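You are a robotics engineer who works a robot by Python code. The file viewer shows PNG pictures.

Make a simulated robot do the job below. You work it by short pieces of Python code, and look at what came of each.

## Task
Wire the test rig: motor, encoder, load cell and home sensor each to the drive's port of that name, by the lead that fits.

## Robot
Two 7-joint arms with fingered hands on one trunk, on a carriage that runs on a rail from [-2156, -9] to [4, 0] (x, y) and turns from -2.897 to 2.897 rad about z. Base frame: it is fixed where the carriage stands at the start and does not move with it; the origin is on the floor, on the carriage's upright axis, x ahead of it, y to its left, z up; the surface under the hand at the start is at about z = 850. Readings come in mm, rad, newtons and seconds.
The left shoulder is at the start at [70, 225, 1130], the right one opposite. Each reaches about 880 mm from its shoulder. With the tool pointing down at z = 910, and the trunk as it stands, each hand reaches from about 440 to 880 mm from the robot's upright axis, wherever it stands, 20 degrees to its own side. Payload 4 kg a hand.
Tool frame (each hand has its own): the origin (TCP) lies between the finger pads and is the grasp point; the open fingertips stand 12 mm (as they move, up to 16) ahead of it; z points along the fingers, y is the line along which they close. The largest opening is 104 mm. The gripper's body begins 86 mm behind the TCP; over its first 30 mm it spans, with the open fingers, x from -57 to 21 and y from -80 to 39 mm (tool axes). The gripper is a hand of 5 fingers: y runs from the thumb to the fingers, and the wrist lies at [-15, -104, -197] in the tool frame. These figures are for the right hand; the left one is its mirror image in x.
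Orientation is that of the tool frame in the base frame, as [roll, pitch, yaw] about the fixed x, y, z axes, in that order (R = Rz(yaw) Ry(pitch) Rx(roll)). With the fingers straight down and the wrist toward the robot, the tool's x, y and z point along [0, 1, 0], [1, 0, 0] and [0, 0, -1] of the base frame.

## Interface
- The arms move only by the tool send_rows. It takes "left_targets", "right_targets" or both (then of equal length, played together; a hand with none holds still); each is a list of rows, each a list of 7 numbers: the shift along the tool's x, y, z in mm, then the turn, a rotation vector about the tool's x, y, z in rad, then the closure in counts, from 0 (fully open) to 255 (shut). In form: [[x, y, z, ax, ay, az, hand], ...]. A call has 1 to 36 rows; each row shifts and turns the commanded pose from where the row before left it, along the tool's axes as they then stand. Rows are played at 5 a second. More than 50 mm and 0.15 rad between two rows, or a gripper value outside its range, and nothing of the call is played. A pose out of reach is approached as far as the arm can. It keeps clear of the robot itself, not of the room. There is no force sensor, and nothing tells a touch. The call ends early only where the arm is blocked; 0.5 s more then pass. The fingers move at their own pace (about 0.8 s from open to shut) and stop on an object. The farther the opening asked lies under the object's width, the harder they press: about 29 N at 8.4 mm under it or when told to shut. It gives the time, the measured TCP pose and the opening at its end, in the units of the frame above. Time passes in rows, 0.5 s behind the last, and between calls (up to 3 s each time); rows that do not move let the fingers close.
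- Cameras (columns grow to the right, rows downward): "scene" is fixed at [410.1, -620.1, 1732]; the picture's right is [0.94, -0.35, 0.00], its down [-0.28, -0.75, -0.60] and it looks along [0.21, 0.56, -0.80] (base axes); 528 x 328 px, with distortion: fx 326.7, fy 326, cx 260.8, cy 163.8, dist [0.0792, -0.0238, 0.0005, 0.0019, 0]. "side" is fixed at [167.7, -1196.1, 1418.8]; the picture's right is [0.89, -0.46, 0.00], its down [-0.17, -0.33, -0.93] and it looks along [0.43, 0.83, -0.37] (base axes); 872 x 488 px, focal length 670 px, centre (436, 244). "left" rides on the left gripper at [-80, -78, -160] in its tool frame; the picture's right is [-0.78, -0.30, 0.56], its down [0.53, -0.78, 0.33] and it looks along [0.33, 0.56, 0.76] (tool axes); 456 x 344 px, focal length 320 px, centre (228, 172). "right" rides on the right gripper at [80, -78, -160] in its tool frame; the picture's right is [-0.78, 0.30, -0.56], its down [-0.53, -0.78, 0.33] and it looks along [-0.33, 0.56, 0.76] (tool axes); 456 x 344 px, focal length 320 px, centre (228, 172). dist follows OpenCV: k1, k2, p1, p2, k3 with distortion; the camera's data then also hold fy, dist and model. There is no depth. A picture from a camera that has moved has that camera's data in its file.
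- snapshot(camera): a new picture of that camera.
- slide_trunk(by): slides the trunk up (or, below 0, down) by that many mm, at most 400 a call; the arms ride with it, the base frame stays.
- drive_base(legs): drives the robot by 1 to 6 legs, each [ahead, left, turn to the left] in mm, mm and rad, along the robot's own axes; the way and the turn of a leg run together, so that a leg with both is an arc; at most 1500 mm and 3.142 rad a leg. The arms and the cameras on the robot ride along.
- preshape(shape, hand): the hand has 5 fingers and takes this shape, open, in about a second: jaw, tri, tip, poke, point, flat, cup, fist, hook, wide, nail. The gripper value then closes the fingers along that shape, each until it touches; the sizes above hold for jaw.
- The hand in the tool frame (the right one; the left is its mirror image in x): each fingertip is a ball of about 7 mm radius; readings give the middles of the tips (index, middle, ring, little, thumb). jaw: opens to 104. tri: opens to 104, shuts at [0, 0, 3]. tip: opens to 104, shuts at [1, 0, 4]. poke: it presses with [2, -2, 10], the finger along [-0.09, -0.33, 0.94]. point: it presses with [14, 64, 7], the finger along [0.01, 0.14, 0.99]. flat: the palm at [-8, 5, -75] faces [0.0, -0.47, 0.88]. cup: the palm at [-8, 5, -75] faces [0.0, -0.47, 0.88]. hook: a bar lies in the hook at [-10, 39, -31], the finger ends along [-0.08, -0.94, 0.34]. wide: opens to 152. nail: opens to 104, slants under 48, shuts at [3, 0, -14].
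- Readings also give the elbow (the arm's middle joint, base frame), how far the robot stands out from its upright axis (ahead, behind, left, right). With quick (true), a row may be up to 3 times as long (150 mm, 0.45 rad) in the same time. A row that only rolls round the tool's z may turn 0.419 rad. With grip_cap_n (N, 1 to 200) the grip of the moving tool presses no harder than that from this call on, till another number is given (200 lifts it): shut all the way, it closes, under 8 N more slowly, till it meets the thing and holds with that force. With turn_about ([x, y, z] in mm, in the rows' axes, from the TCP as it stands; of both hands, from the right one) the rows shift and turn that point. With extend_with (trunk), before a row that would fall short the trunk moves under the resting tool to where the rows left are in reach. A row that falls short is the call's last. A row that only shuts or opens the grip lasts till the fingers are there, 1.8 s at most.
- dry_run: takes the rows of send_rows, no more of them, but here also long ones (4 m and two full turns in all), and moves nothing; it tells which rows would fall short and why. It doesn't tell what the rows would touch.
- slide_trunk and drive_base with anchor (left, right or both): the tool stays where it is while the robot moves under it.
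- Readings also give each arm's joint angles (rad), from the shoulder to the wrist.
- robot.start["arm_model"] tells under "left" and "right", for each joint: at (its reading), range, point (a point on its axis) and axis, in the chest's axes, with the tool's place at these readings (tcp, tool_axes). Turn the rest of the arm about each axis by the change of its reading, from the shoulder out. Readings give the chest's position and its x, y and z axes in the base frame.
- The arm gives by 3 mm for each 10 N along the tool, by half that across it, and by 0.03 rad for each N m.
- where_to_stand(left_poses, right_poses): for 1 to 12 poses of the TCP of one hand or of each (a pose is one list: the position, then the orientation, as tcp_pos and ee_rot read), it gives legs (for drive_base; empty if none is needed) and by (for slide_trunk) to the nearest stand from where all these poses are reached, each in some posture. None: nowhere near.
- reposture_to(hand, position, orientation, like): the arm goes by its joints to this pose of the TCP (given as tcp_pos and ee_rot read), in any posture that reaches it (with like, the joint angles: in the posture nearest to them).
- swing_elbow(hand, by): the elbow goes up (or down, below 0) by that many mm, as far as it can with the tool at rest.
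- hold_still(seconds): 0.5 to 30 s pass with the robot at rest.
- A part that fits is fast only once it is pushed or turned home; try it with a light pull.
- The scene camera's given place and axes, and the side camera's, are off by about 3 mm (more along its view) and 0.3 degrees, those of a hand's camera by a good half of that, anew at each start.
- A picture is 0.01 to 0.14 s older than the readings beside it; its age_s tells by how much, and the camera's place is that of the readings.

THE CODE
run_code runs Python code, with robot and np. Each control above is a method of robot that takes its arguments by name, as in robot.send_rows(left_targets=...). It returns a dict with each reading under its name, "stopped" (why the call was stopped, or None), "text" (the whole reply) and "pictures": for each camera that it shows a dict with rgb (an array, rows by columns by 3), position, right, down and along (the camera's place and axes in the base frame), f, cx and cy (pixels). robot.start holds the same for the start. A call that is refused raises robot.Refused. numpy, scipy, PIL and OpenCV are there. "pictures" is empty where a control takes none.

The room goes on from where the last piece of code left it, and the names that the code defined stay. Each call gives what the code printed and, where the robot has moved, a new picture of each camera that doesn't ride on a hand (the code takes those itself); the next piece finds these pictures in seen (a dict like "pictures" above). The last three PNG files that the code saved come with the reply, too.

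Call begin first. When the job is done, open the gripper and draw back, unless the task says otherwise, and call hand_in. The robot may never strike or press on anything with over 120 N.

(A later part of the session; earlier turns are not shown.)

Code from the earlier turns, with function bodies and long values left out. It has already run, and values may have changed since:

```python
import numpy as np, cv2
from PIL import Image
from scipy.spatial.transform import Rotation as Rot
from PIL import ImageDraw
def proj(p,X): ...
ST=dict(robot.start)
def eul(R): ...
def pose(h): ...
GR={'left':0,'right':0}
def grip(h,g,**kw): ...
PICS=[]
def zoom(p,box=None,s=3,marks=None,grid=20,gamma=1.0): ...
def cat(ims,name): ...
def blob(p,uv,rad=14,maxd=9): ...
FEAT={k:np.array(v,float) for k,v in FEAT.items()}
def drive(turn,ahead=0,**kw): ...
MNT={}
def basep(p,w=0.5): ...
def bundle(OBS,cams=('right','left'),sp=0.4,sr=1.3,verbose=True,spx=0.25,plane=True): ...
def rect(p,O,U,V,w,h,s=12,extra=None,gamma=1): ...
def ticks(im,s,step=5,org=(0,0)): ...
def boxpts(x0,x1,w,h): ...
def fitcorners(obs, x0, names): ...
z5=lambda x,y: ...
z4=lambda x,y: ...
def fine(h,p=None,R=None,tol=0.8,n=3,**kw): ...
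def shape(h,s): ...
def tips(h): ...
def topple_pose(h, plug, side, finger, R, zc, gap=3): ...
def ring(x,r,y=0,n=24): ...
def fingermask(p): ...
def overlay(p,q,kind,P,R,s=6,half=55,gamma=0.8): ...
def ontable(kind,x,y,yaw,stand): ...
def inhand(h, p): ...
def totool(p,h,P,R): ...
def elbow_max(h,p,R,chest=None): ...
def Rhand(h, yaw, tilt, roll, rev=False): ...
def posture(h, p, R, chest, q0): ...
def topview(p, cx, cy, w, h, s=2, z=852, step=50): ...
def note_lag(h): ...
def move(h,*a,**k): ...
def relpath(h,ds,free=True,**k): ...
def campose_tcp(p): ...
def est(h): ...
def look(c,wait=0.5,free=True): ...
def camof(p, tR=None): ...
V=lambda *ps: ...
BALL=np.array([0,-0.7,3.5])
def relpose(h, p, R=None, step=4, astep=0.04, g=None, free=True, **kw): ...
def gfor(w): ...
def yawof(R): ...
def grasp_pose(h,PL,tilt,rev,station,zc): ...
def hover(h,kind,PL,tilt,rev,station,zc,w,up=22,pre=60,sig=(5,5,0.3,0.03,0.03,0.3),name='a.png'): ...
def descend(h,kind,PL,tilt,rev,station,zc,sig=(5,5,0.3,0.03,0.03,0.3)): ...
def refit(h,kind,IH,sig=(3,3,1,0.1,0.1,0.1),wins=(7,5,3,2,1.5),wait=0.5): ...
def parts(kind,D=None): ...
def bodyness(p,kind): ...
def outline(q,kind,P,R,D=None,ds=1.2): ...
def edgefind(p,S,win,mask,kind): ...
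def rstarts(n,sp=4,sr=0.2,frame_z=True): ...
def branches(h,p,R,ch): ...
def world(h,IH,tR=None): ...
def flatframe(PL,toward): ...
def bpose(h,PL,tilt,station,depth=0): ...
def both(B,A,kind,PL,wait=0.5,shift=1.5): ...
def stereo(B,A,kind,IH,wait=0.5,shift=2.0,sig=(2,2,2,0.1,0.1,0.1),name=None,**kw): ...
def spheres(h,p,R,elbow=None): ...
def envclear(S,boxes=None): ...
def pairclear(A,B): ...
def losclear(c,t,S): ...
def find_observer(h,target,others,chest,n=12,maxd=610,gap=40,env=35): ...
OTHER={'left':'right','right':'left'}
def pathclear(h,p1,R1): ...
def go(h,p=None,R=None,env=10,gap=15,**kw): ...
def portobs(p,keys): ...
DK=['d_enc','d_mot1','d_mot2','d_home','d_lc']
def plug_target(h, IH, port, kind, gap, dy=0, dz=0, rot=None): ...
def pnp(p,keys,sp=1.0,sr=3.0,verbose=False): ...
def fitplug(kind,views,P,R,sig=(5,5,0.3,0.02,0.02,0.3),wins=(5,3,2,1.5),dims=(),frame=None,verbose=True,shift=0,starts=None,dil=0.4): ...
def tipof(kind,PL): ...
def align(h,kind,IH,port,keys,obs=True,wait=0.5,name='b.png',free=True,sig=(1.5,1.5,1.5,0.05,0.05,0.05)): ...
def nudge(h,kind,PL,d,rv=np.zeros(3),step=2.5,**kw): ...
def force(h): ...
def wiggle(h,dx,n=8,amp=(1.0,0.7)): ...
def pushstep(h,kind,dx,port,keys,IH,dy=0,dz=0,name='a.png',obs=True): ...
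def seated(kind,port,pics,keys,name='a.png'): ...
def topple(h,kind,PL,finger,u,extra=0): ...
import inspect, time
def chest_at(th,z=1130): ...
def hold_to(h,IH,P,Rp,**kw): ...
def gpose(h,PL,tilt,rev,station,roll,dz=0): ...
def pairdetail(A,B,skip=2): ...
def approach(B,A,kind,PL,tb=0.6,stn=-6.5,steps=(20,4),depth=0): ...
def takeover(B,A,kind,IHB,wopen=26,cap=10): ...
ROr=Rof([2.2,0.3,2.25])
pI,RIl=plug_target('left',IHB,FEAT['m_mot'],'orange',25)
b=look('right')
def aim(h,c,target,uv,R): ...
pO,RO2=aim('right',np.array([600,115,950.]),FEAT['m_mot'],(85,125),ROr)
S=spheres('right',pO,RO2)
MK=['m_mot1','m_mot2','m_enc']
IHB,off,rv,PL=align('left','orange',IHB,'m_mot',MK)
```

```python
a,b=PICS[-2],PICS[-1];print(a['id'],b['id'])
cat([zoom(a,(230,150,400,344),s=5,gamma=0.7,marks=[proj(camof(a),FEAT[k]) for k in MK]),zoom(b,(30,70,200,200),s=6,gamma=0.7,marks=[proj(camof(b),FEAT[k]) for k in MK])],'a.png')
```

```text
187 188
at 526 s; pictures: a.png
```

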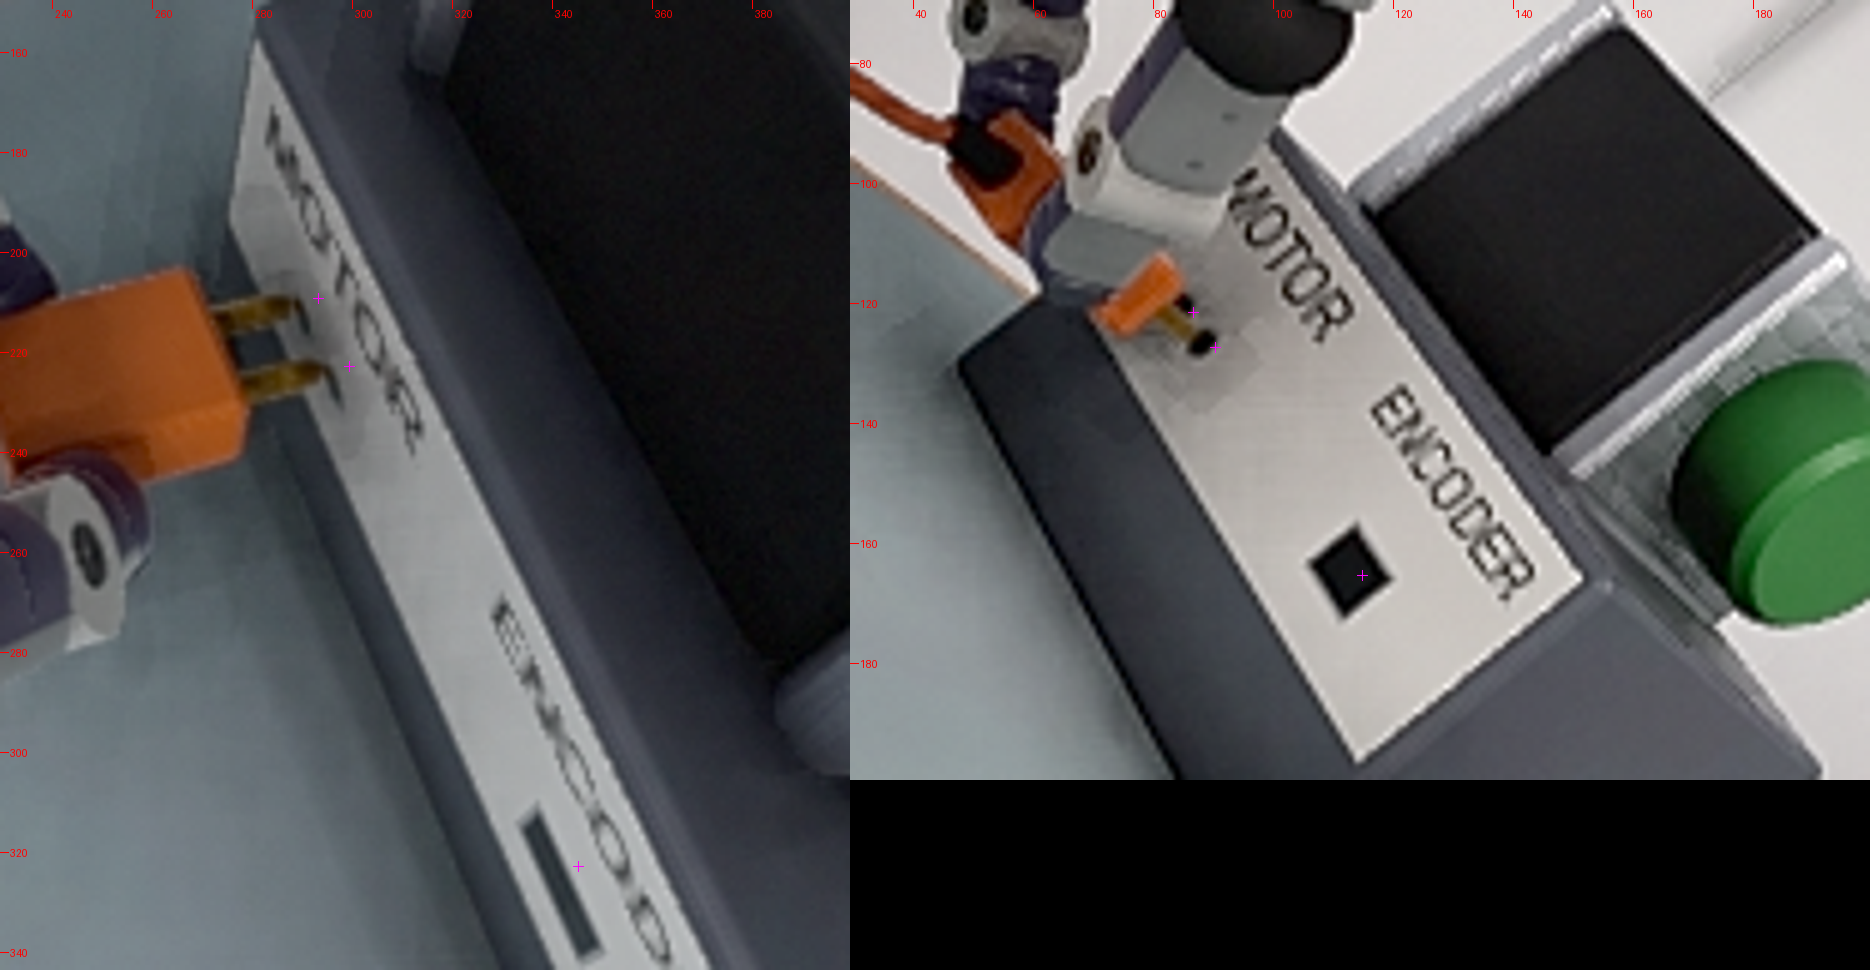

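```python
PAN={'motor':(['m_mot1','m_mot2','m_enc'],354.6,150),'drive':(DK,-5.6,270),'lc':(['lc'],-295.5,90),'home':(['home'],-476.1,90)}
for n,(keys,yc,w) in PAN.items():
    c=np.array([FEAT[keys[0]][0],yc,897]);L=[]
    for p in PICS:
        if p['cam'] not in GR: continue
        q=camof(p);d=q['position']-c;dist=np.linalg.norm(d);ci=-d[0]/dist
        if (c-q['position'])@q['along']<50: continue
        cs=np.array([c+[0,sy*(w/2-12),sz*20] for sy in(-1,0,1) for sz in(-1,1)])
        if ((cs-q['position'])@q['along']).min()<50: continue
        uv=proj(q,cs)
        if uv.min()<3 or uv[:,0].max()>452 or uv[:,1].max()>340: continue
        m=fingermask(p);occ=np.mean([m[int(v),int(u)] for u,v in uv])
        L.append((round(dist/max(ci,0.05)),p['id'],p['cam'][0],round(ci,2),round(float(occ),2)))
    print(n,sorted(L)[:8])
```

```text
motor [(318, 148, 'l', np.float64(0.87), 0.0), (321, 22, 'l', np.float64(0.87), 0.33), (347, 145, 'l', np.float64(0.83), 0.33), (347, 146, 'l', np.float64(0.83), 0.33), (357, 23, 'l', np.float64(0.82), 0.0), (364, 149, 'l', np.float64(0.84), 0.0), (391, 152, 'l', np.float64(0.86), 0.33), (391, 154, 'l', np.float64(0.86), 0.33)]
drive [(360, 25, 'l', np.float64(0.82), 0.0), (460, 46, 'l', np.float64(0.87), 0.0), (465, 47, 'l', np.float64(0.88), 0.0), (465, 70, 'l', np.float64(0.81), 0.0), (467, 49, 'l', np.float64(0.88), 0.0), (467, 94, 'r', np.float64(0.95), 0.33), (467, 96, 'r', np.float64(0.95), 0.33), (467, 98, 'r', np.float64(0.95), 0.33)]
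lc [(317, 12, 'r', np.float64(0.85), 0.17), (382, 15, 'r', np.float64(0.61), 0.0), (401, 11, 'r', np.float64(0.8), 0.33), (444, 18, 'r', np.float64(0.69), 0.33), (537, 8, 'r', np.float64(0.8), 0.0), (556, 17, 'r', np.float64(0.47), 0.0), (583, 16, 'r', np.float64(0.41), 0.17), (593, 7, 'r', np.float64(0.85), 0.0)]
home [(322, 13, 'r', np.float64(0.82), 0.0), (363, 14, 'r', np.float64(0.85), 0.0), (514, 12, 'r', np.float64(0.67), 0.33), (605, 15, 'r', np.float64(0.49), 0.0), (793, 7, 'r', np.float64(0.73), 0.0), (803, 18, 'r', np.float64(0.51), 0.0), (1014, 0, 'r', np.float64(0.7), 0.0), (1014, 2, 'r', np.float64(0.7), 0.0)]
at 526 s; pictures: none, as the robot has not moved
```

```python
def pnp2(p,keys,maxd=8,**k):
    q0=camof(p);sh=[]
    for kk in keys:
        if (FEAT[kk]-q0['position'])@q0['along']<50: continue
        uv=proj(q0,FEAT[kk]);c=blob(p,uv,rad=22,maxd=maxd)
        if c is not None: sh.append(c-uv)
    return sh
def rectq(p,q,x,yc,w,zc=897,h=70,s=6):
    a,b=np.meshgrid((np.arange(int(w*s))+.5)/s-w/2,(np.arange(int(h*s))+.5)/s-h/2)
    X=np.stack([np.full_like(a,x),yc-a,zc-b],-1)
    uv=proj(q,X.reshape(-1,3)).reshape(*a.shape,2).astype(np.float32)
    return cv2.remap(p['rgb'],uv[...,0],uv[...,1],cv2.INTER_CUBIC)
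ims=[]
for n,ids in (('motor',[148,23]),('drive',[25,46]),('lc',[12,15]),('home',[13,14])):
    keys,yc,w=PAN[n];row=[]
    for i in ids:
        p=PICS[i];q=pnp(p,keys);row.append(rectq(p,q,np.mean([FEAT[k][0] for k in keys]),yc,w,s=3 if n=='drive' else 5))
    ims.append(np.hstack(row))
Wd=max(i.shape[1] for i in ims)
Image.fromarray(np.vstack([np.pad(i,((0,4),(0,Wd-i.shape[1]),(0,0))) for i in ims])).save('a.png')
```

```text
no port seen in left
 pnp left ['m_enc'] [-0.   0.3 -0.2  0.6  0.5  0.7] res [-0.  0.]
 pnp left ['d_enc', 'd_mot2', 'd_home', 'd_lc'] [-3.5  0.4  2.2  3.1 -0.5  1.3] res [-1.2  1.1  0.1 -0.2  0.3 -0.3 -0.1  0.2]
 pnp left ['d_lc'] [-0.2  1.3 -0.1  0.6  0.6  5.3] res [-0.  0.]
 pnp right ['lc'] [-0.1  0.8 -0.3  0.9  0.7  1.3] res [-0. -0.]
 pnp right ['lc'] [ 0.1  0.5  0.   0.8 -0.2  0.6] res [-0. -0.]
 pnp right ['home'] [-0.6 -0.7 -0.6 -0.4  2.2 -1.7] res [0. 0.]
 pnp right ['home'] [-0.  -0.2  0.1 -0.3 -0.1 -0.4] res [0. 0.]
at 526 s; pictures: a.png
```

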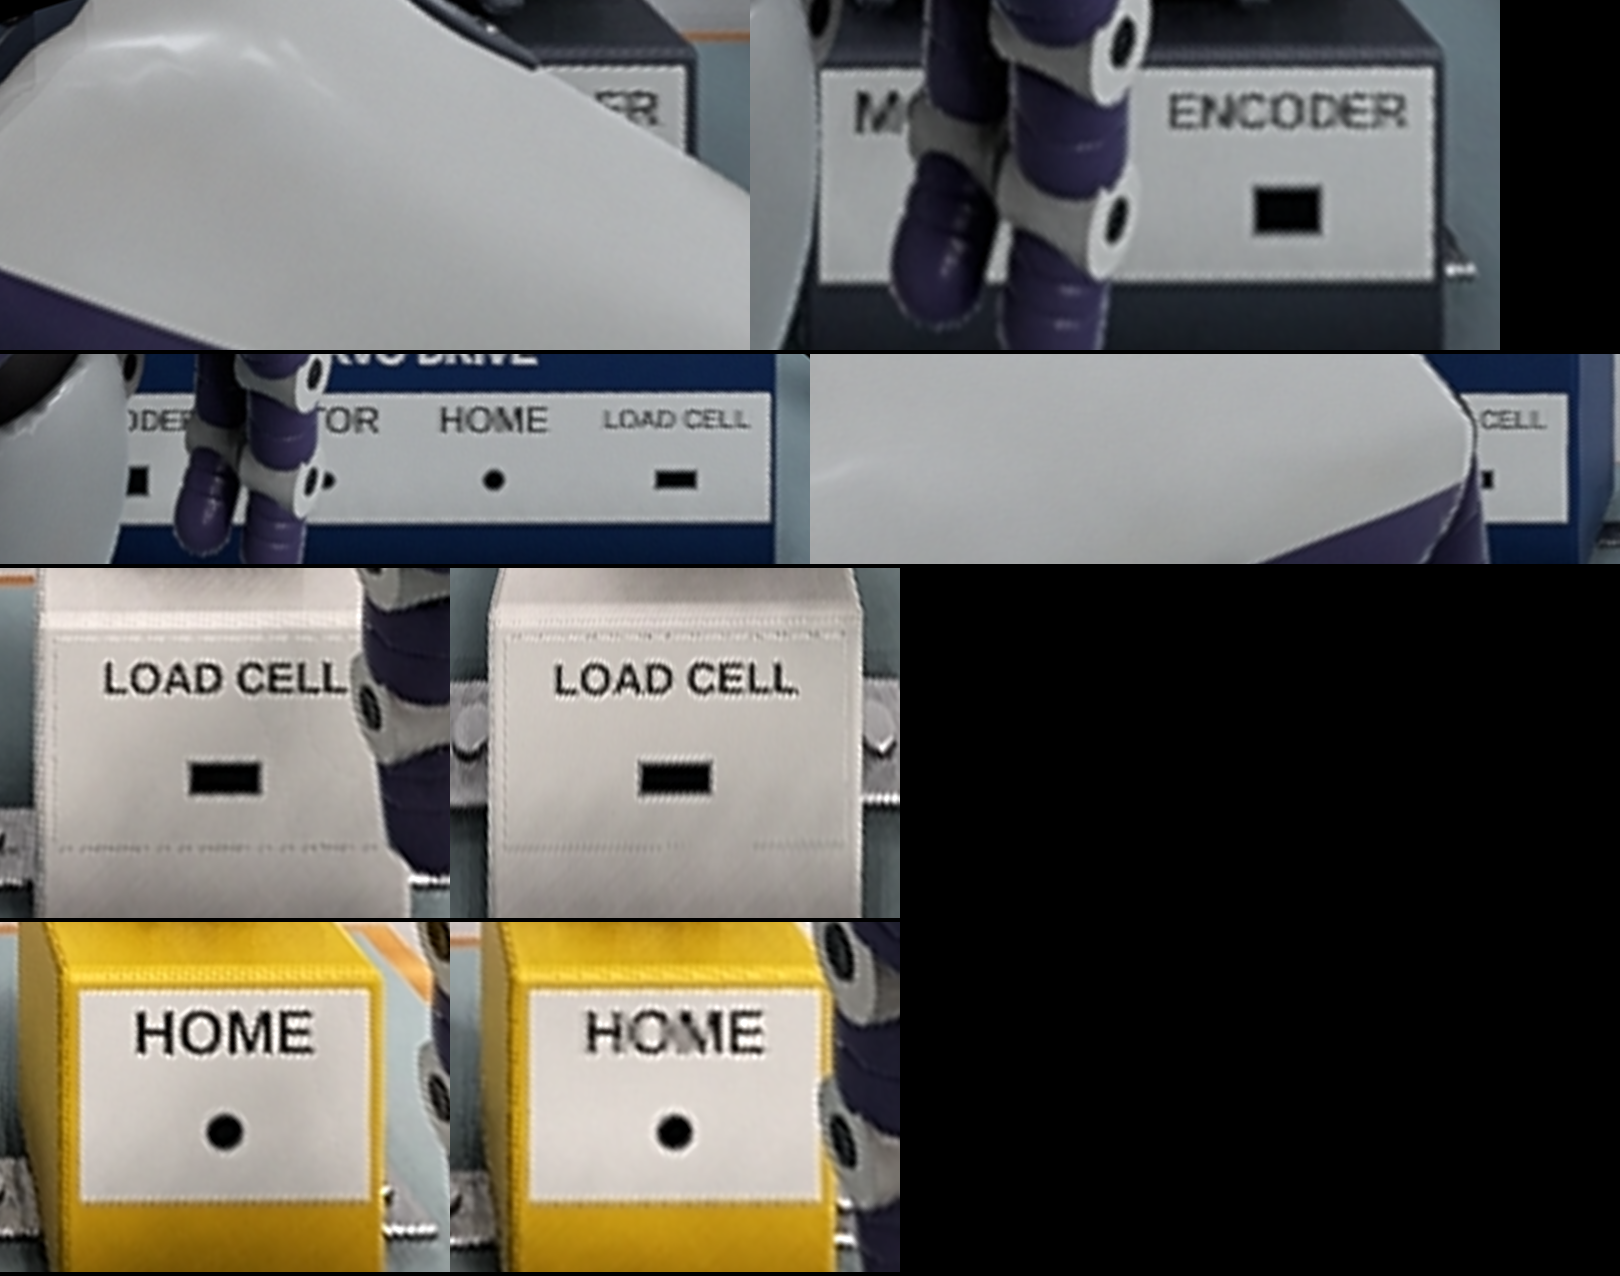

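```python
def cands(n,maxocc=0.0):
    keys,yc,w=PAN[n];c=np.array([FEAT[keys[0]][0],yc,897]);L=[]
    for p in PICS:
        if p['cam'] not in GR: continue
        q=camof(p);d=q['position']-c;dist=np.linalg.norm(d);ci=-d[0]/dist
        cs=np.array([c+[0,sy*(w/2-14),sz*20] for sy in np.linspace(-1,1,5) for sz in(-1,1)])
        if ((cs-q['position'])@q['along']).min()<50 or ci<0.2: continue
        uv=proj(q,cs)
        if uv.min()<2 or uv[:,0].max()>453 or uv[:,1].max()>341: continue
        u=uv[:,0] if p['cam']=='right' else 456-uv[:,0]
        occ=np.mean((u>200)&(uv[:,1]>100+np.maximum(0,u-340)*0.6))
        if occ>maxocc: continue
        a1=proj(q,c+[0,1,0])-proj(q,c);a2=proj(q,c+[0,0,1])-proj(q,c);res=np.linalg.svd(np.stack([a1,a2]))[1][1]
        L.append((round(1/res,2),p['id'],p['cam'][0]))
    return sorted(L)
ims=[]
for n in ('motor','drive'):
    L=cands(n);print(n,L[:12]);keys,yc,w=PAN[n];rows=[]
    for _,i,_ in L[:8]:
        p=PICS[i];q=pnp(p,keys);im=Image.fromarray(rectq(p,q,829.3,yc,w,h=56,s=3));ImageDraw.Draw(im).text((2,2),str(i),fill=(255,0,0));rows.append(np.array(im))
    ims.append(np.vstack(rows))
Hh=max(i.shape[0] for i in ims)
Image.fromarray(np.hstack([np.pad(i,((0,Hh-i.shape[0]),(0,4),(0,0))) for i in ims])).save('a.png')
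```

```text
motor [(np.float64(1.15), 161, 'l'), (np.float64(1.15), 162, 'l'), (np.float64(1.25), 163, 'l'), (np.float64(1.35), 184, 'r'), (np.float64(1.35), 186, 'r'), (np.float64(1.35), 188, 'r'), (np.float64(1.51), 181, 'l')]
 pnp left ['m_mot1', 'm_mot2', 'm_enc'] [ 0.1 -1.1  0.5 -0.  -1.  -1.8] res [-0.  -0.  -0.  -0.1  0.1  0.1]
 pnp left ['m_mot1', 'm_mot2', 'm_enc'] [ 0.2 -0.9  0.6  0.2 -1.5 -1.9] res [-0.  -0.  -0.  -0.1  0.1  0. ]
 pnp left ['m_mot1', 'm_mot2', 'm_enc'] [ 0.3 -1.1  0.5 -0.2 -1.5 -1.9] res [-0.  -0.  -0.  -0.   0.1  0. ]
 pnp right ['m_mot1', 'm_mot2', 'm_enc'] [ 0.6 -0.5  0.6  1.3 -1.4 -2.8] res [-0. -0.  0. -0. -0.  0.]
 pnp right ['m_mot1', 'm_mot2', 'm_enc'] [ 0.6 -0.1  0.3  2.4 -0.9 -4.1] res [ 1.1 -0.  -0.1  0.  -0.1 -0. ]
 pnp right ['m_mot1', 'm_enc'] [ 0.1 -0.7 -0.4 14.8  0.8 -1.7] res [ 0.4 -0.8 -0.2  2. ]
 pnp left ['m_mot1', 'm_mot2', 'm_enc'] [ 0.5 -0.2  0.5  0.7 -2.  -1.6] res [ 0.  -0.  -0.  -0.1 -0.   0.1]
drive [(np.float64(1.26), 70, 'l'), (np.float64(1.55), 105, 'l'), (np.float64(1.55), 107, 'l'), (np.float64(1.55), 109, 'l'), (np.float64(1.55), 111, 'l'), (np.float64(1.55), 113, 'l'), (np.float64(1.55), 115, 'l'), (np.float64(1.55), 117, 'l'), (np.float64(1.55), 119, 'l'), (np.float64(1.55), 123, 'l'), (np.float64(1.55), 129, 'l'), (np.float64(1.55), 131, 'l')]
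 pnp left ['d_enc', 'd_mot1', 'd_mot2', 'd_home', 'd_lc'] [-0.2  0.  -0.1  0.3  0.7 -0.7] res [ 0.1 -0.2 -0.1  0.1 -0.1  0.1  0.   0.   0.  -0. ]
 pnp left ['d_enc', 'd_mot1', 'd_mot2'] [-0.1  0.7  0.1  0.9 -0.  -0.3] res [-0.3  0.1  0.1 -0.   0.1 -0.1]
 pnp left ['d_enc', 'd_mot1'] [-0.   0.5 -0.   1.   0.  -0. ] res [-0.2  0.   0.2 -0. ]
 pnp left ['d_enc'] [ 0.1  0.2 -0.1  0.5  0.3  0.8] res [-0.  0.]
 pnp left ['d_enc'] [ 0.1  0.1 -0.   0.2  0.   0.4] res [-0.  0.]
 pnp left ['d_enc'] [ 0.   0.1 -0.   0.1 -0.   0.2] res [-0.  0.]
 pnp left ['d_enc', 'd_home'] [ 0.6 -2.8 -0.3 -0.7  0.3  5.9] res [ 0.6 -0.1 -0.4  0.1]
 pnp left ['d_enc', 'd_home'] [ 0.6 -3.8 -0.6  0.4  0.9 10.3] res [ 0.8 -0.1 -0.4  0.1]
at 526 s; pictures: a.png
```

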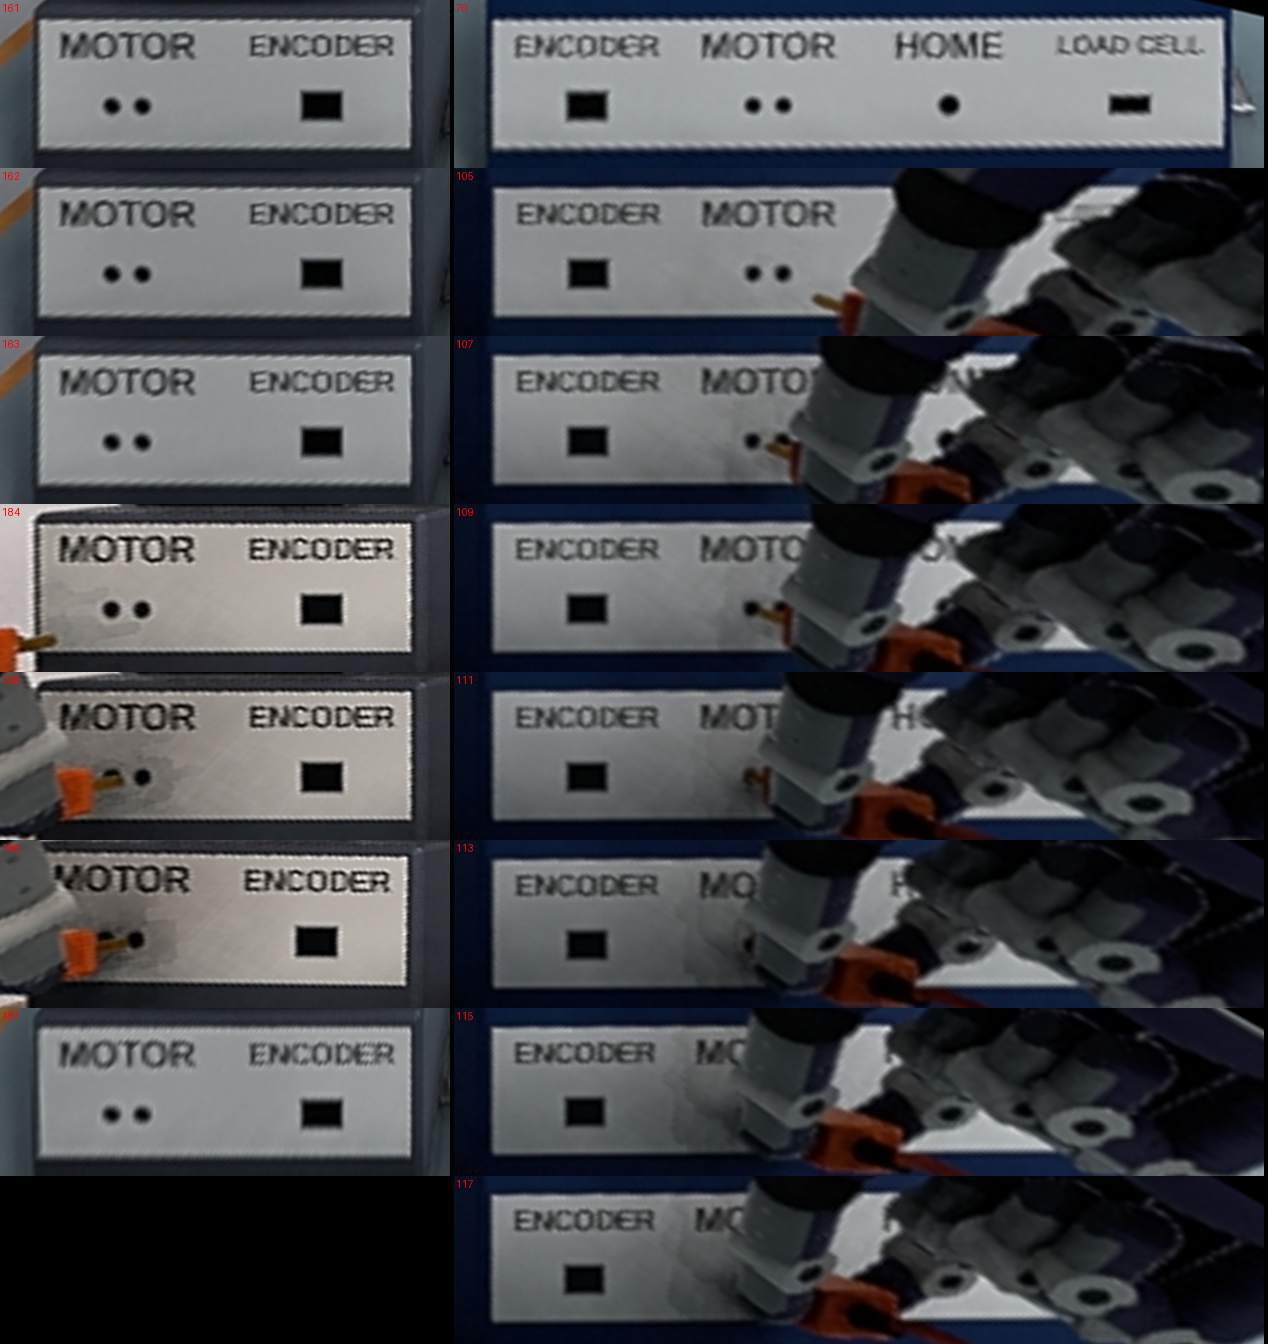

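```python
TS=4;TPL={}
LAB={'motor':(-62,62),'drive':(-122,122),'lc':(-33,33),'home':(-29,29)}
for n,ids in (('motor',[161,162,163,184]),('drive',[70]),('lc',[15]),('home',[13])):
    keys,yc,w=PAN[n];x0=np.mean([FEAT[k][0] for k in keys]);acc=[]
    for i in ids:
        p=PICS[i];q=pnp(p,keys);g=rectq(p,q,x0,yc,w,s=TS).astype(np.float32).min(2)
        m=np.zeros_like(g);m[int(17*TS):int(54*TS),int((w/2+LAB[n][0]+3)*TS):int((w/2+LAB[n][1]-3)*TS)]=1
        m*=g>0.8*np.median(g[m>0]);bg=cv2.GaussianBlur(g*m,(0,0),8*TS)/np.maximum(cv2.GaussianBlur(m,(0,0),8*TS),1e-4)
        acc.append(np.clip(g/np.maximum(bg,20),0,1.2))
    TPL[n]=(np.median(acc,0).astype(np.float32),x0,yc,w)
OWN=np.array([(205,190),(240,155),(285,115),(320,102),(350,106),(456,180),(456,344),(340,344),(330,300),(275,328),(230,310),(185,300),(180,240),(205,225)])
def tie(p,n,plug=None,sp=1.5,sr=4.,show=None,verbose=True):
    T,x0,yc,w=TPL[n];q0=camof(p);I=p['rgb'].astype(np.float32).min(2);Hh,Wd=I.shape
    def cam(x):
        q=dict(q0);E=Rot.from_rotvec(x[3:]/1000).as_matrix();q['position']=q0['position']+x[:3]
        for k in('right','down','along'): q[k]=E@q0[k]
        return q
    # template grid -> picture: homography from a grid of points
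    gy,gz=np.meshgrid(np.linspace(LAB[n][0],LAB[n][1],13),np.linspace(-21,21,3));X=np.stack([np.full(gy.size,x0),yc-gy.ravel(),897-gz.ravel()],1)
    ok=(X-q0['position'])@q0['along']>60;uv=proj(q0,X);ok&=(uv[:,0]>-60)&(uv[:,0]<Wd+60)&(uv[:,1]>-60)&(uv[:,1]<Hh+60)
    if ok.sum()<6: print('panel not in view');return q0
    src=np.stack([(gy.ravel()+w/2)*TS-.5,(gz.ravel()+35)*TS-.5],1)[ok];X=X[ok]
    S2=np.array([[3,0,1],[0,3,1],[0,0,1.]])
    def Hm(x): return cv2.findHomography(src,proj(cam(x),X),0)[0]
    def render(x,s=0.45):
        im=cv2.warpPerspective(T,S2@Hm(x),(Wd*3,Hh*3),flags=cv2.INTER_LINEAR);return cv2.GaussianBlur(cv2.resize(im,(Wd,Hh),interpolation=cv2.INTER_AREA),(0,0),s)
    Vm=np.zeros_like(T);Vm[int(10.5*TS):int(62*TS),int((w/2+LAB[n][0]-1.5)*TS):int((w/2+LAB[n][1]+1.5)*TS)]=1
    ex=np.zeros((Hh,Wd),np.uint8);own=OWN.copy()
    if p['cam']=='left': own[:,0]=456-own[:,0]
    cv2.fillPoly(ex,[own.astype(np.int32)],1)
    h2=OTHER[p['cam']]
    for s in spheres(h2,*p['poses'][h2]):
        dz=(s[:3]-q0['position'])@q0['along']
        if dz>s[3]+20:
            c=proj(q0,s[:3]);d=np.linalg.norm(s[:3]-q0['position'])
            if np.abs(c).max()<1500: cv2.circle(ex,(int(c[0]),int(c[1])),int((s[3]+5)*320*d/dz**2),1,-1)
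    for kind,P,R in (plug or []):
        m=np.zeros_like(ex)
        for x in parts(kind): cv2.fillConvexPoly(m,cv2.convexHull(proj(q0,P+x@R.T).round().astype(np.int32)),1)
        ex|=cv2.dilate(m,np.ones((9,9),np.uint8))
    rgb=cv2.GaussianBlur(p['rgb'],(0,0),0.7).astype(int);col=(rgb[...,0]-rgb[...,2]>30)|(rgb[...,1]-np.maximum(rgb[...,0],rgb[...,2])>15)
    if n!='home': ex|=cv2.dilate(col.astype(np.uint8),np.ones((5,5),np.uint8))
    x=np.zeros(6)
    for s,it in ((2.5,3),(1.3,3),(0.7,4)):
        Ib=cv2.GaussianBlur(I,(0,0),s)
        for _ in range(it):
            sr_=np.hypot(s,0.35);P=render(x,sr_);m=(cv2.warpPerspective(Vm,Hm(x),(Wd,Hh))>0.99)&(ex==0);m[:2]=m[-2:]=False;m[:,:2]=m[:,-2:]=False
            if m.sum()<150: print('panel hidden');return q0
            wgt=m.astype(np.float32)
            for k in range(2):
                B=lambda z:cv2.GaussianBlur((z*wgt).astype(np.float32),(0,0),7)
                n0=np.maximum(B(1.0),1e-5);mp=B(P)/n0;mi=B(Ib)/n0;vp=B(P*P)/n0-mp**2;cv=B(P*Ib)/n0-mp*mi
                g0=0.85*mi/np.maximum(mp,0.2);g=np.clip((cv+0.01*g0)/(vp+0.01),0.3*g0,1.5*g0);r=Ib-(mi+g*(P-mp))
                wgt=(m/(1+(r/(0.1*np.maximum(g0,20)))**2)).astype(np.float32)
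            J=[]
            for k in range(6):
                e=np.zeros(6);e[k]=0.15 if k<3 else 0.6;D=(render(x+e,sr_)-render(x-e,sr_))/(2*e[k]);D=D-B(D)/n0;J.append((g*D/np.maximum(g0,20))[m])
            J=np.stack(J,1);rr=(r/np.maximum(g0,20))[m];ww=wgt[m]/0.15**2;Pr=np.diag(1/np.r_[[sp]*3,[sr]*3]**2)
            A=J.T@(J*ww[:,None])+Pr;x=x+np.linalg.solve(A,J.T@(rr*ww)-Pr@x)
    if verbose: print(' tie',p['id'],p['cam'],n,x.round(1),'px',m.sum(),'rms',round(float(np.sqrt(np.mean(rr**2))),3))
    if show is not None: show.append(np.where(m[...,None],np.clip(128+r*3,0,255)[...,None],p['rgb']).astype(np.uint8))
    return cam(x)
sh=[];t0=time.time()
for i in (183,184,185,186,187,188):
    p=PICS[i];PLi=world('left',IHB,p['poses']['left'])
    q=tie(p,'motor',[('orange',*PLi)],show=sh);print('   port px',proj(q,FEAT['m_mot']).round(2),proj(q,FEAT['m_enc']).round(2),blob(p,proj(q,FEAT['m_enc']),rad=22))
print(time.time()-t0)
Image.fromarray(np.vstack([np.hstack(sh[0::2]),np.hstack(sh[1::2])])).resize((2052,1032),Image.BICUBIC).save('a.png')
```

```text
pnp left ['m_mot1', 'm_mot2', 'm_enc'] [ 0.1 -1.1  0.5 -0.  -1.  -1.8] res [-0.  -0.  -0.  -0.1  0.1  0.1]
 pnp left ['m_mot1', 'm_mot2', 'm_enc'] [ 0.2 -0.9  0.6  0.2 -1.5 -1.9] res [-0.  -0.  -0.  -0.1  0.1  0. ]
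 pnp left ['m_mot1', 'm_mot2', 'm_enc'] [ 0.3 -1.1  0.5 -0.2 -1.5 -1.9] res [-0.  -0.  -0.  -0.   0.1  0. ]
 pnp right ['m_mot1', 'm_mot2', 'm_enc'] [ 0.6 -0.5  0.6  1.3 -1.4 -2.8] res [-0. -0.  0. -0. -0.  0.]
 pnp left ['d_enc', 'd_mot1', 'd_mot2', 'd_home', 'd_lc'] [-0.2  0.  -0.1  0.3  0.7 -0.7] res [ 0.1 -0.2 -0.1  0.1 -0.1  0.1  0.   0.   0.  -0. ]
 pnp right ['lc'] [ 0.1  0.5  0.   0.8 -0.2  0.6] res [-0. -0.]
 pnp right ['home'] [-0.6 -0.7 -0.6 -0.4  2.2 -1.7] res [0. 0.]
 tie 183 left motor [ 1.   0.1 -0.2  5.5 -3.5 -3.2] px 7569 rms 0.054
   port px [324.96 208.39] [380.99 313.46] [380.94 313.52]
 tie 184 right motor [-0.7  0.1  1.6  0.7  1.8 -6.9] px 4949 rms 0.06
   port px [ 86.25 123.76] [112.71 164.99] [112.63 164.94]
 tie 185 left motor [ 1.2  0.2  0.3  4.8 -6.9 -0.6] px 5754 rms 0.073
   port px [300.02 214.3 ] [349.2  318.76] [349.08 318.78]
 tie 186 right motor [-0.3  0.2  1.4  0.9  2.  -6.4] px 4320 rms 0.063
   port px [ 86.37 123.72] [112.83 164.94] [112.76 164.84]
 tie 187 left motor [ 1.   1.   0.3  1.8 -7.1 -2.4] px 4920 rms 0.079
   port px [293.1  219.14] [341.65 326.75] [341.52 326.74]
 tie 188 right motor [-0.1  0.2  1.3  1.2  1.9 -6.1] px 4127 rms 0.073
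   port px [ 86.37 123.73] [112.83 164.94] [112.76 164.84]
27.9879367351532
at 526 s; pictures: none, as the robot has not moved
```

```python
PANOF={'m_mot':'motor','m_enc':'motor','d_enc':'drive','d_mot':'drive','d_home':'drive','d_lc':'drive','lc':'lc','home':'home'}
SEATED=[('orange',FEAT['d_mot']-[15,0,0],np.eye(3))]
def align(h,kind,IH,port,keys=None,obs=True,wait=0.5,name='b.png',free=True,sig=(1.5,1.5,1.5,0.05,0.05,0.05),pics=None):
    if pics is None:
        a=look(h,wait,free=free);a.setdefault('est',a['tcp']);pics=[a]+([look(OTHER[h],0)] if obs else [])
    a=pics[0];pl=[(kind,*world(h,IH,a['est']))]+[s for s in SEATED if abs(s[1][1]-FEAT[port][1])<200]
    vs=[(p,tie(p,PANOF[port],pl)) for p in pics]
    q=vs[0][1];qt=inhand(h,a);Rt=np.stack([q[k] for k in('right','down','along')],1)@np.stack([qt[k] for k in('right','down','along')],1).T;t=q['position']-Rt@qt['position']
    PL=fitplug(kind,vs,t+Rt@IH[0],Rt@IH[1],sig=sig,wins=(4,3,2,1.5),shift=0.2 if len(vs)>1 else 0)
    off=tipof(kind,PL)-FEAT[port];rv=Rot.from_matrix(PL[1]).as_rotvec()
    IH2=(Rt.T@(PL[0]-t),Rt.T@PL[1])
    print('TIP-PORT',off,'plug rot mrad',(rv*1000).round(),'ball in plug',IH2[1].T@(BALL-IH2[0]))
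    ims=[]
    for p,q in vs:
        im=overlay(p,q,kind,*PL,s=7,gamma=0.7);c=proj(q,PL[0]+PL[1][:,0]*3);D=ImageDraw.Draw(im)
        for k in ([port+'1',port+'2'] if 'mot' in port else [port]):
            u=(proj(q,FEAT[k])-[int(c[0])-55,int(c[1])-55]+.5)*7;D.line([(u[0]-6,u[1]),(u[0]+6,u[1])],fill=(0,255,255));D.line([(u[0],u[1]-6),(u[0],u[1]+6)],fill=(0,255,255))
        ims.append(im)
    cat(ims,name);return IH2,off,rv,PL
IHB,off,rv,PL=align('left','orange',IHB,'m_mot',pics=[PICS[187],PICS[188]])
```

```text
tie 187 left motor [ 1.   1.   0.3  1.6 -7.1 -2.5] px 4907 rms 0.079
 tie 188 right motor [-0.3  0.3  1.3  1.   1.6 -6.7] px 4123 rms 0.072
orange P [801.7  389.57 889.41] rpy [-0.05 -0.   -0.02] d [ 0.77  1.51 -3.48 -0.02  0.   -0.  ] dil [ 0.2  0.1  0.  -0.  -0.1  0. ] sh [-0.1  0. ] sd [0.15 0.14 0.26 0.02 0.01 0.01] n [156, 60] score 148 {}
TIP-PORT [-0.55  2.07 -0.38] plug rot mrad [-51.   0. -16.] ball in plug [-7.14 -2.36  2.31]
at 526 s; pictures: b.png
```

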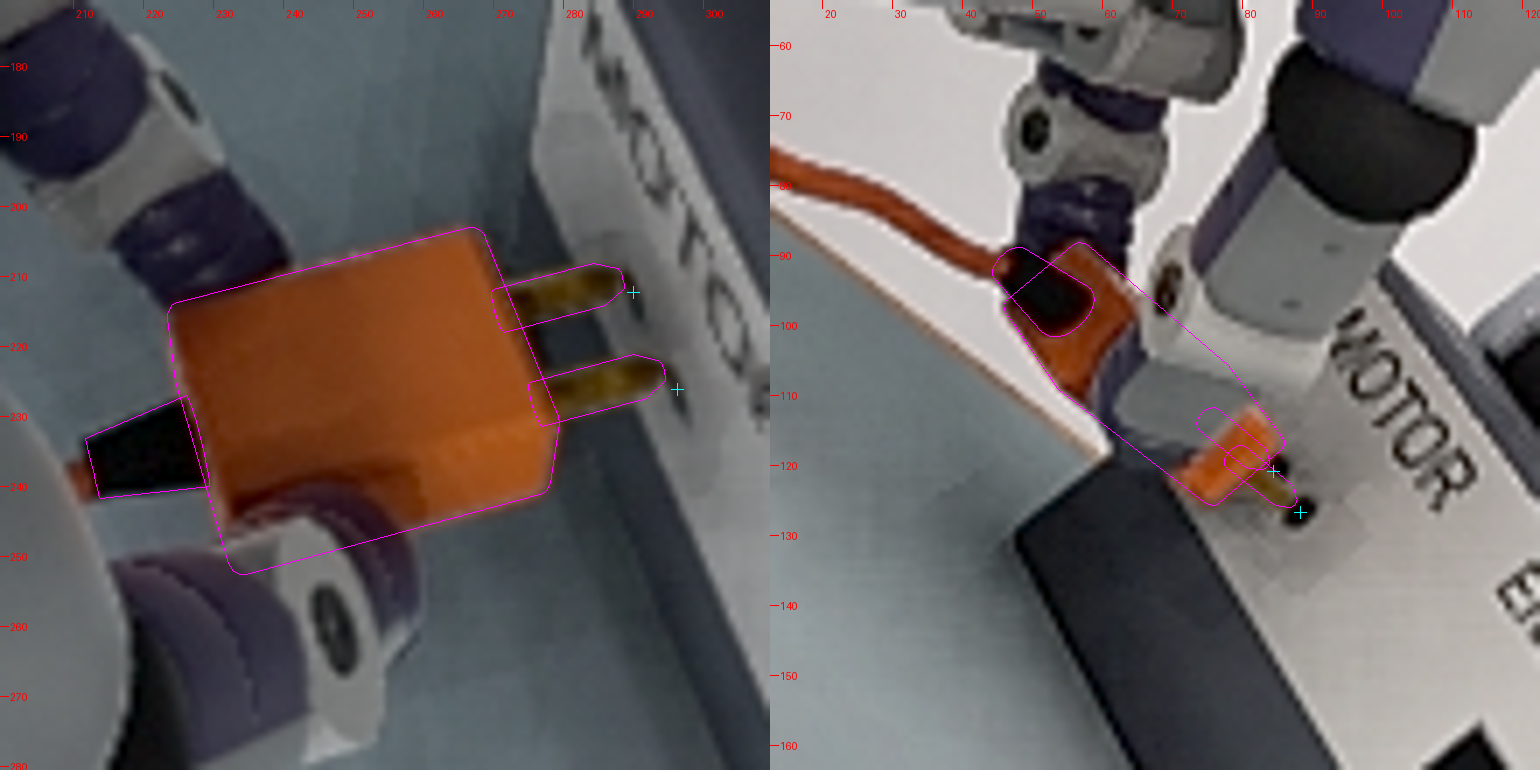

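```python
relpath('left',[[-3.5,0,0],[0,-2,0.4]],step=1.5)
grip('left',255,grip_cap_n=29)
IHB,off,rv,PL=align('left','orange',IHB,'m_mot')
```

```text
left at [787.4 385.5 894.4] lag [ 1.73  0.85 -0.68] [-6 -2  5] w 19.3
left width 16.2 tips [[-0.4, 16.4, 4.3], [8.7, -3.6, -57.7], [24.4, -4.6, -64.5], [37.1, -5.7, -69.8], [1.0, -14.1, 2.0]]
 tie 189 left motor [ 2.2  0.   0.   3.1 -4.  -2.3] px 5271 rms 0.113
 tie 190 right motor [-0.3  0.4  1.4  0.7  2.2 -6.9] px 4183 rms 0.071
orange P [799.03 386.42 889.43] rpy [-0.    0.02 -0.08] d [-0.03 -0.5  -0.2   0.05  0.02 -0.06] dil [ 0.2  0.2  0.1 -0.  -0.   0. ] sh [-0. -0.] sd [0.15 0.14 0.26 0.02 0.01 0.01] n [146, 65] score 152 {}
TIP-PORT [-3.3  -2.68 -1.01] plug rot mrad [  1.  24. -76.] ball in plug [-7.06 -2.17  2.47]
at 529 s; pictures: scene, side, b.png
```

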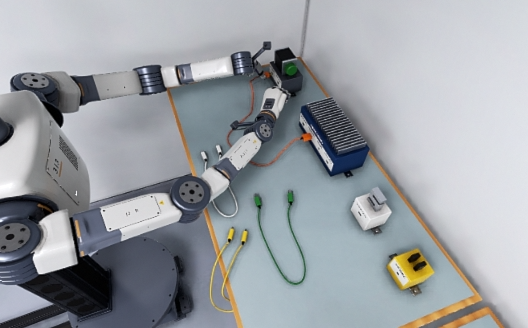

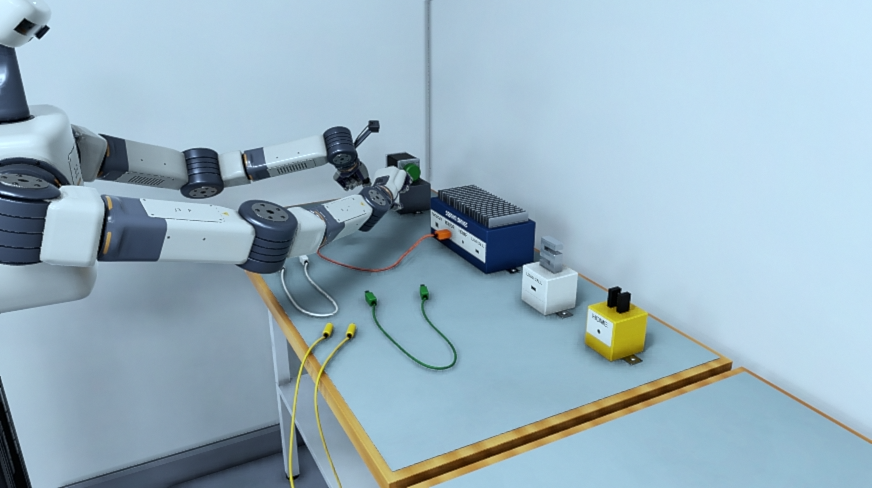

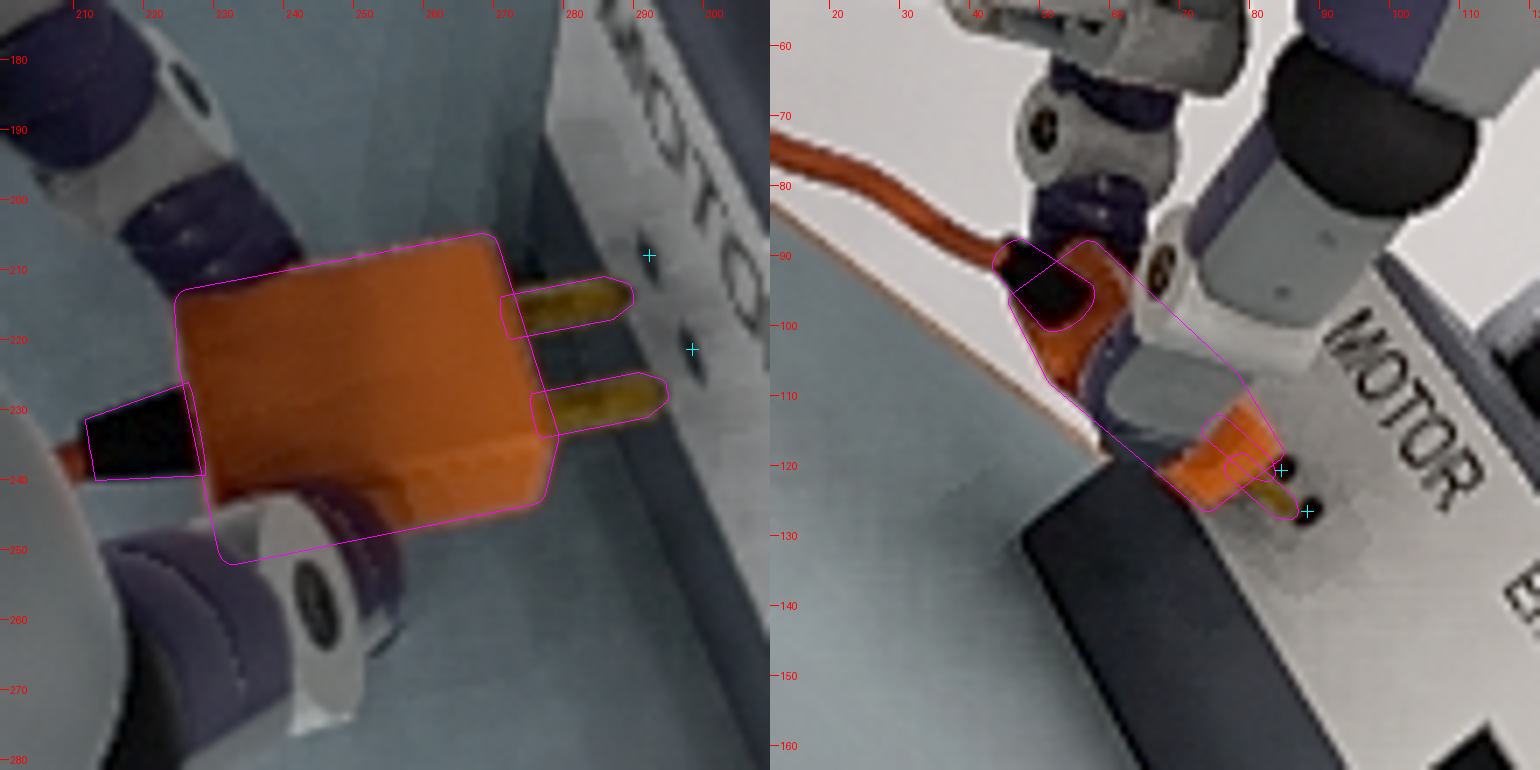

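```python
nudge('left','orange',PL,np.array([-3,0,0])-off,-rv*np.array([0.5,0.8,1]),step=1.5)
IHB,off,rv,PL=align('left','orange',IHB,'m_mot')
if np.linalg.norm(off[1:])>0.25:
    nudge('left','orange',PL,np.array([-1.8,0,0])-off,-rv*np.array([0.3,0.5,0.8]),step=1.5)
    IHB,off,rv,PL=align('left','orange',IHB,'m_mot')
```

```text
left at [787.3 383.9 893.5] dlag [ 0.22 -0.64 -1.43] [ 0  3 -1] w 15.7
 tie 191 left motor [ 2.5 -0.3 -0.2  3.5 -1.2 -5.5] px 4796 rms 0.105
 tie 192 right motor [-0.3  0.5  1.3  0.8  1.8 -7. ] px 4077 rms 0.071
orange P [800.31 384.91 890.91] rpy [-0.07 -0.04  0.03] d [ 0.87 -1.44  1.49 -0.07 -0.04  0.03] dil [ 0.3  0.1  0.  -0.2 -0.2 -0.1] sh [ 0.  -0.1] sd [0.22 0.19 0.29 0.03 0.02 0.01] n [88, 55] score 80 {}
TIP-PORT [-1.97 -1.38  2.05] plug rot mrad [-67. -36.  28.] ball in plug [-7.89 -0.58  1.27]
left at [787.3 385.7 892.7] dlag [-0.13 -0.9  -0.7 ] [ 0  0 -3] w 15.7
 tie 193 left motor [ 1.2  0.7  0.2  1.6 -3.6 -6.1] px 4896 rms 0.084
 tie 194 right motor [-0.2  0.4  1.4  0.3  1.6 -6.7] px 4091 rms 0.068
orange P [799.94 389.75 888.6 ] rpy [-0.05 -0.01  0.1 ] d [-0.03  2.26 -0.84 -0.    0.01  0.09] dil [ 0.   0.2  0.1 -0.1 -0.2  0. ] sh [-0. -0.] sd [0.15 0.16 0.27 0.02 0.01 0.01] n [145, 57] score 141 {}
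TIP-PORT [-2.43  5.28 -0.95] plug rot mrad [-49. -12.  96.] ball in plug [-8.1  -2.14  1.96]
at 532 s; pictures: scene, side, b.png
```

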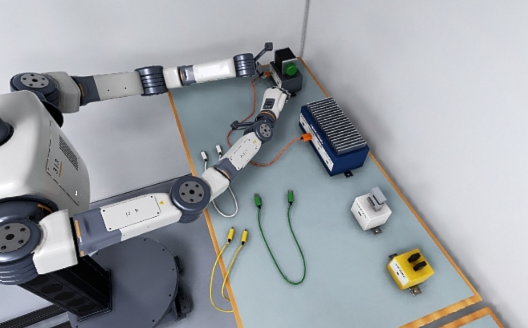

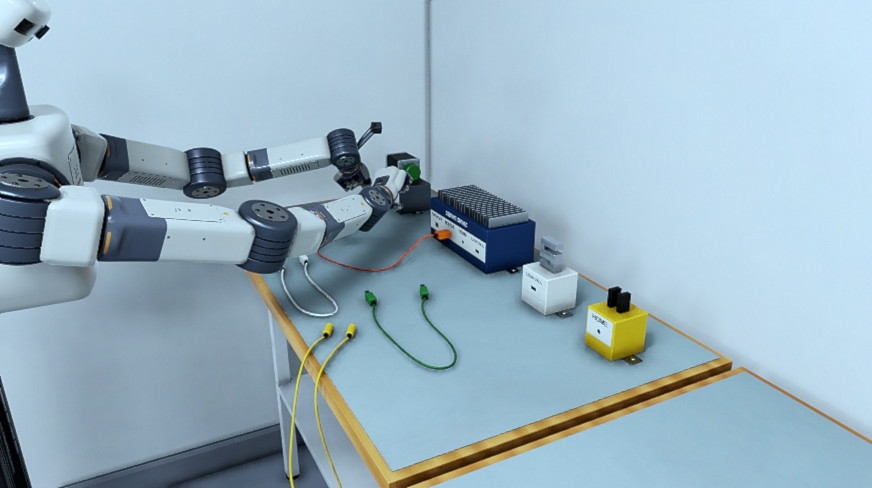

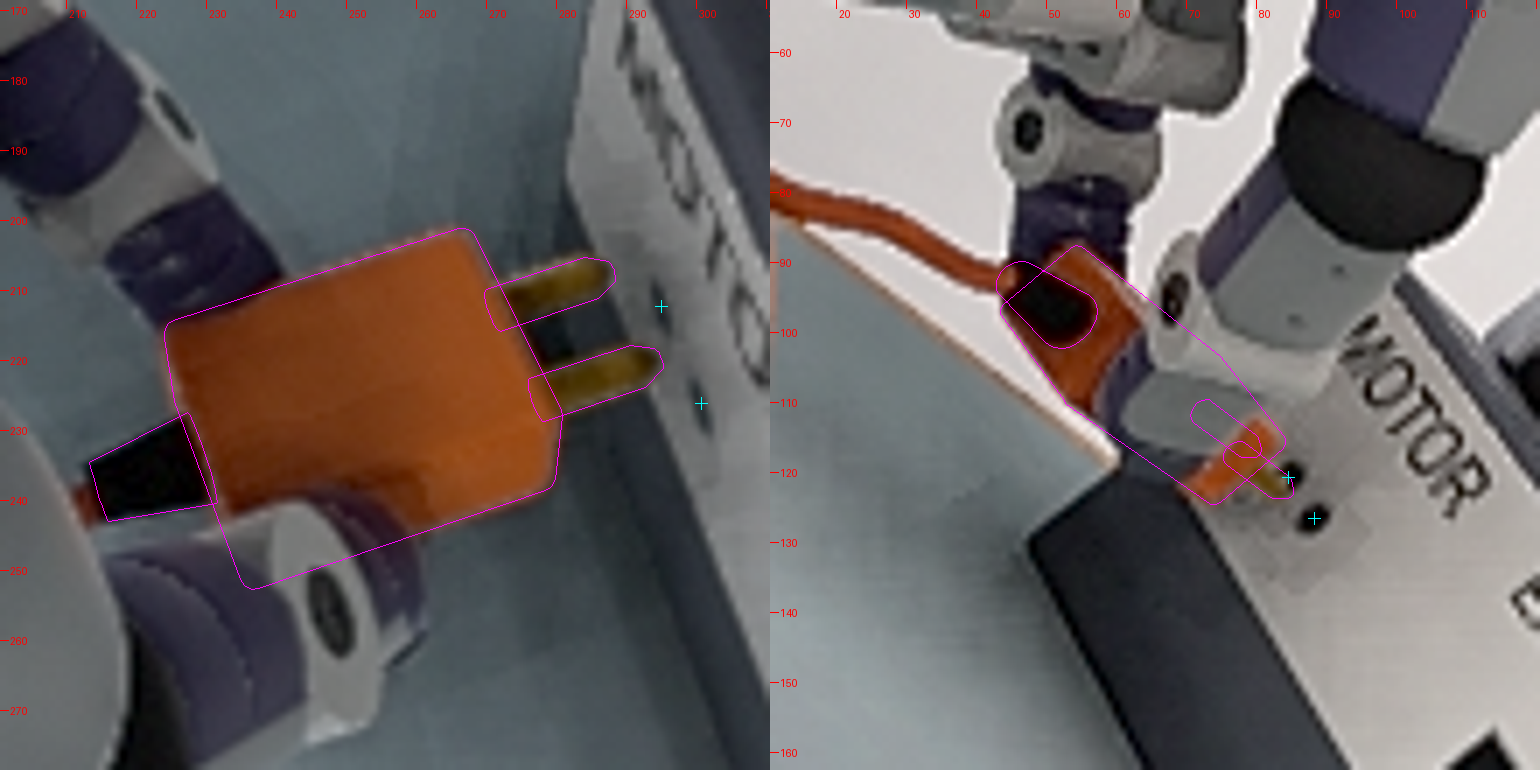

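```python
IHB,off,rv,PL=align('left','orange',IHB,'m_mot',wait=1.5);print(ST['left_fingertips'],ST['left_width'])
nudge('left','orange',PL,np.array([-3,0,0])-off,-rv*np.array([0.5,0.8,1]),step=1.5)
IHB,off,rv,PL=align('left','orange',IHB,'m_mot',wait=1.0);print(ST['left_fingertips'],ST['left_width'])
```

```text
tie 195 left motor [ 1.1  0.6  0.5  1.5 -3.8 -5.6] px 4942 rms 0.079
 tie 196 right motor [-0.1  0.4  1.5  0.4  2.3 -6.5] px 4145 rms 0.071
orange P [799.04 389.27 887.83] rpy [-0.01  0.01  0.03] d [-0.97 -0.34 -0.69  0.04  0.02 -0.07] dil [ 0.   0.3  0.1 -0.1 -0.2  0.1] sh [-0.  -0.1] sd [0.15 0.15 0.28 0.02 0.01 0.01] n [147, 62] score 143 {}
TIP-PORT [-3.22  3.03 -2.24] plug rot mrad [-5. 10. 31.] ball in plug [-7.01 -2.27  2.6 ]
[[0.2, 16.2, 4.4], [8.7, -3.0, -59.4], [25.2, -4.4, -66.3], [37.0, -5.7, -70.9], [0.0, -13.8, 2.5]] 15.7
left at [787.5 383.1 895.1] dlag [-0.51 -1.51  0.42] [ 0 -1 -3] w 15.7
 tie 197 left motor [ 1.4  0.9 -0.   3.7 -4.5 -4.2] px 5253 rms 0.081
 tie 198 right motor [-0.1  0.6  1.3  0.6  1.8 -7. ] px 4068 rms 0.068
orange P [799.43 387.49 889.43] rpy [ 0.01  0.01 -0.  ] d [-0.15 -0.04  0.05  0.01  0.   -0.  ] dil [ 0.3  0.3  0.  -0.  -0.1  0. ] sh [-0. -0.] sd [0.16 0.14 0.26 0.02 0.01 0.01] n [148, 60] score 156 {}
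TIP-PORT [-2.82  0.41 -0.51] plug rot mrad [ 5.  5. -1.] ball in plug [-6.87 -2.21  2.53]
[[0.2, 16.2, 4.4], [8.7, -3.0, -59.4], [25.2, -4.4, -66.3], [37.0, -5.7, -70.9], [0.1, -14.4, 2.6]] 15.7
at 536 s; pictures: scene, side, b.png
```

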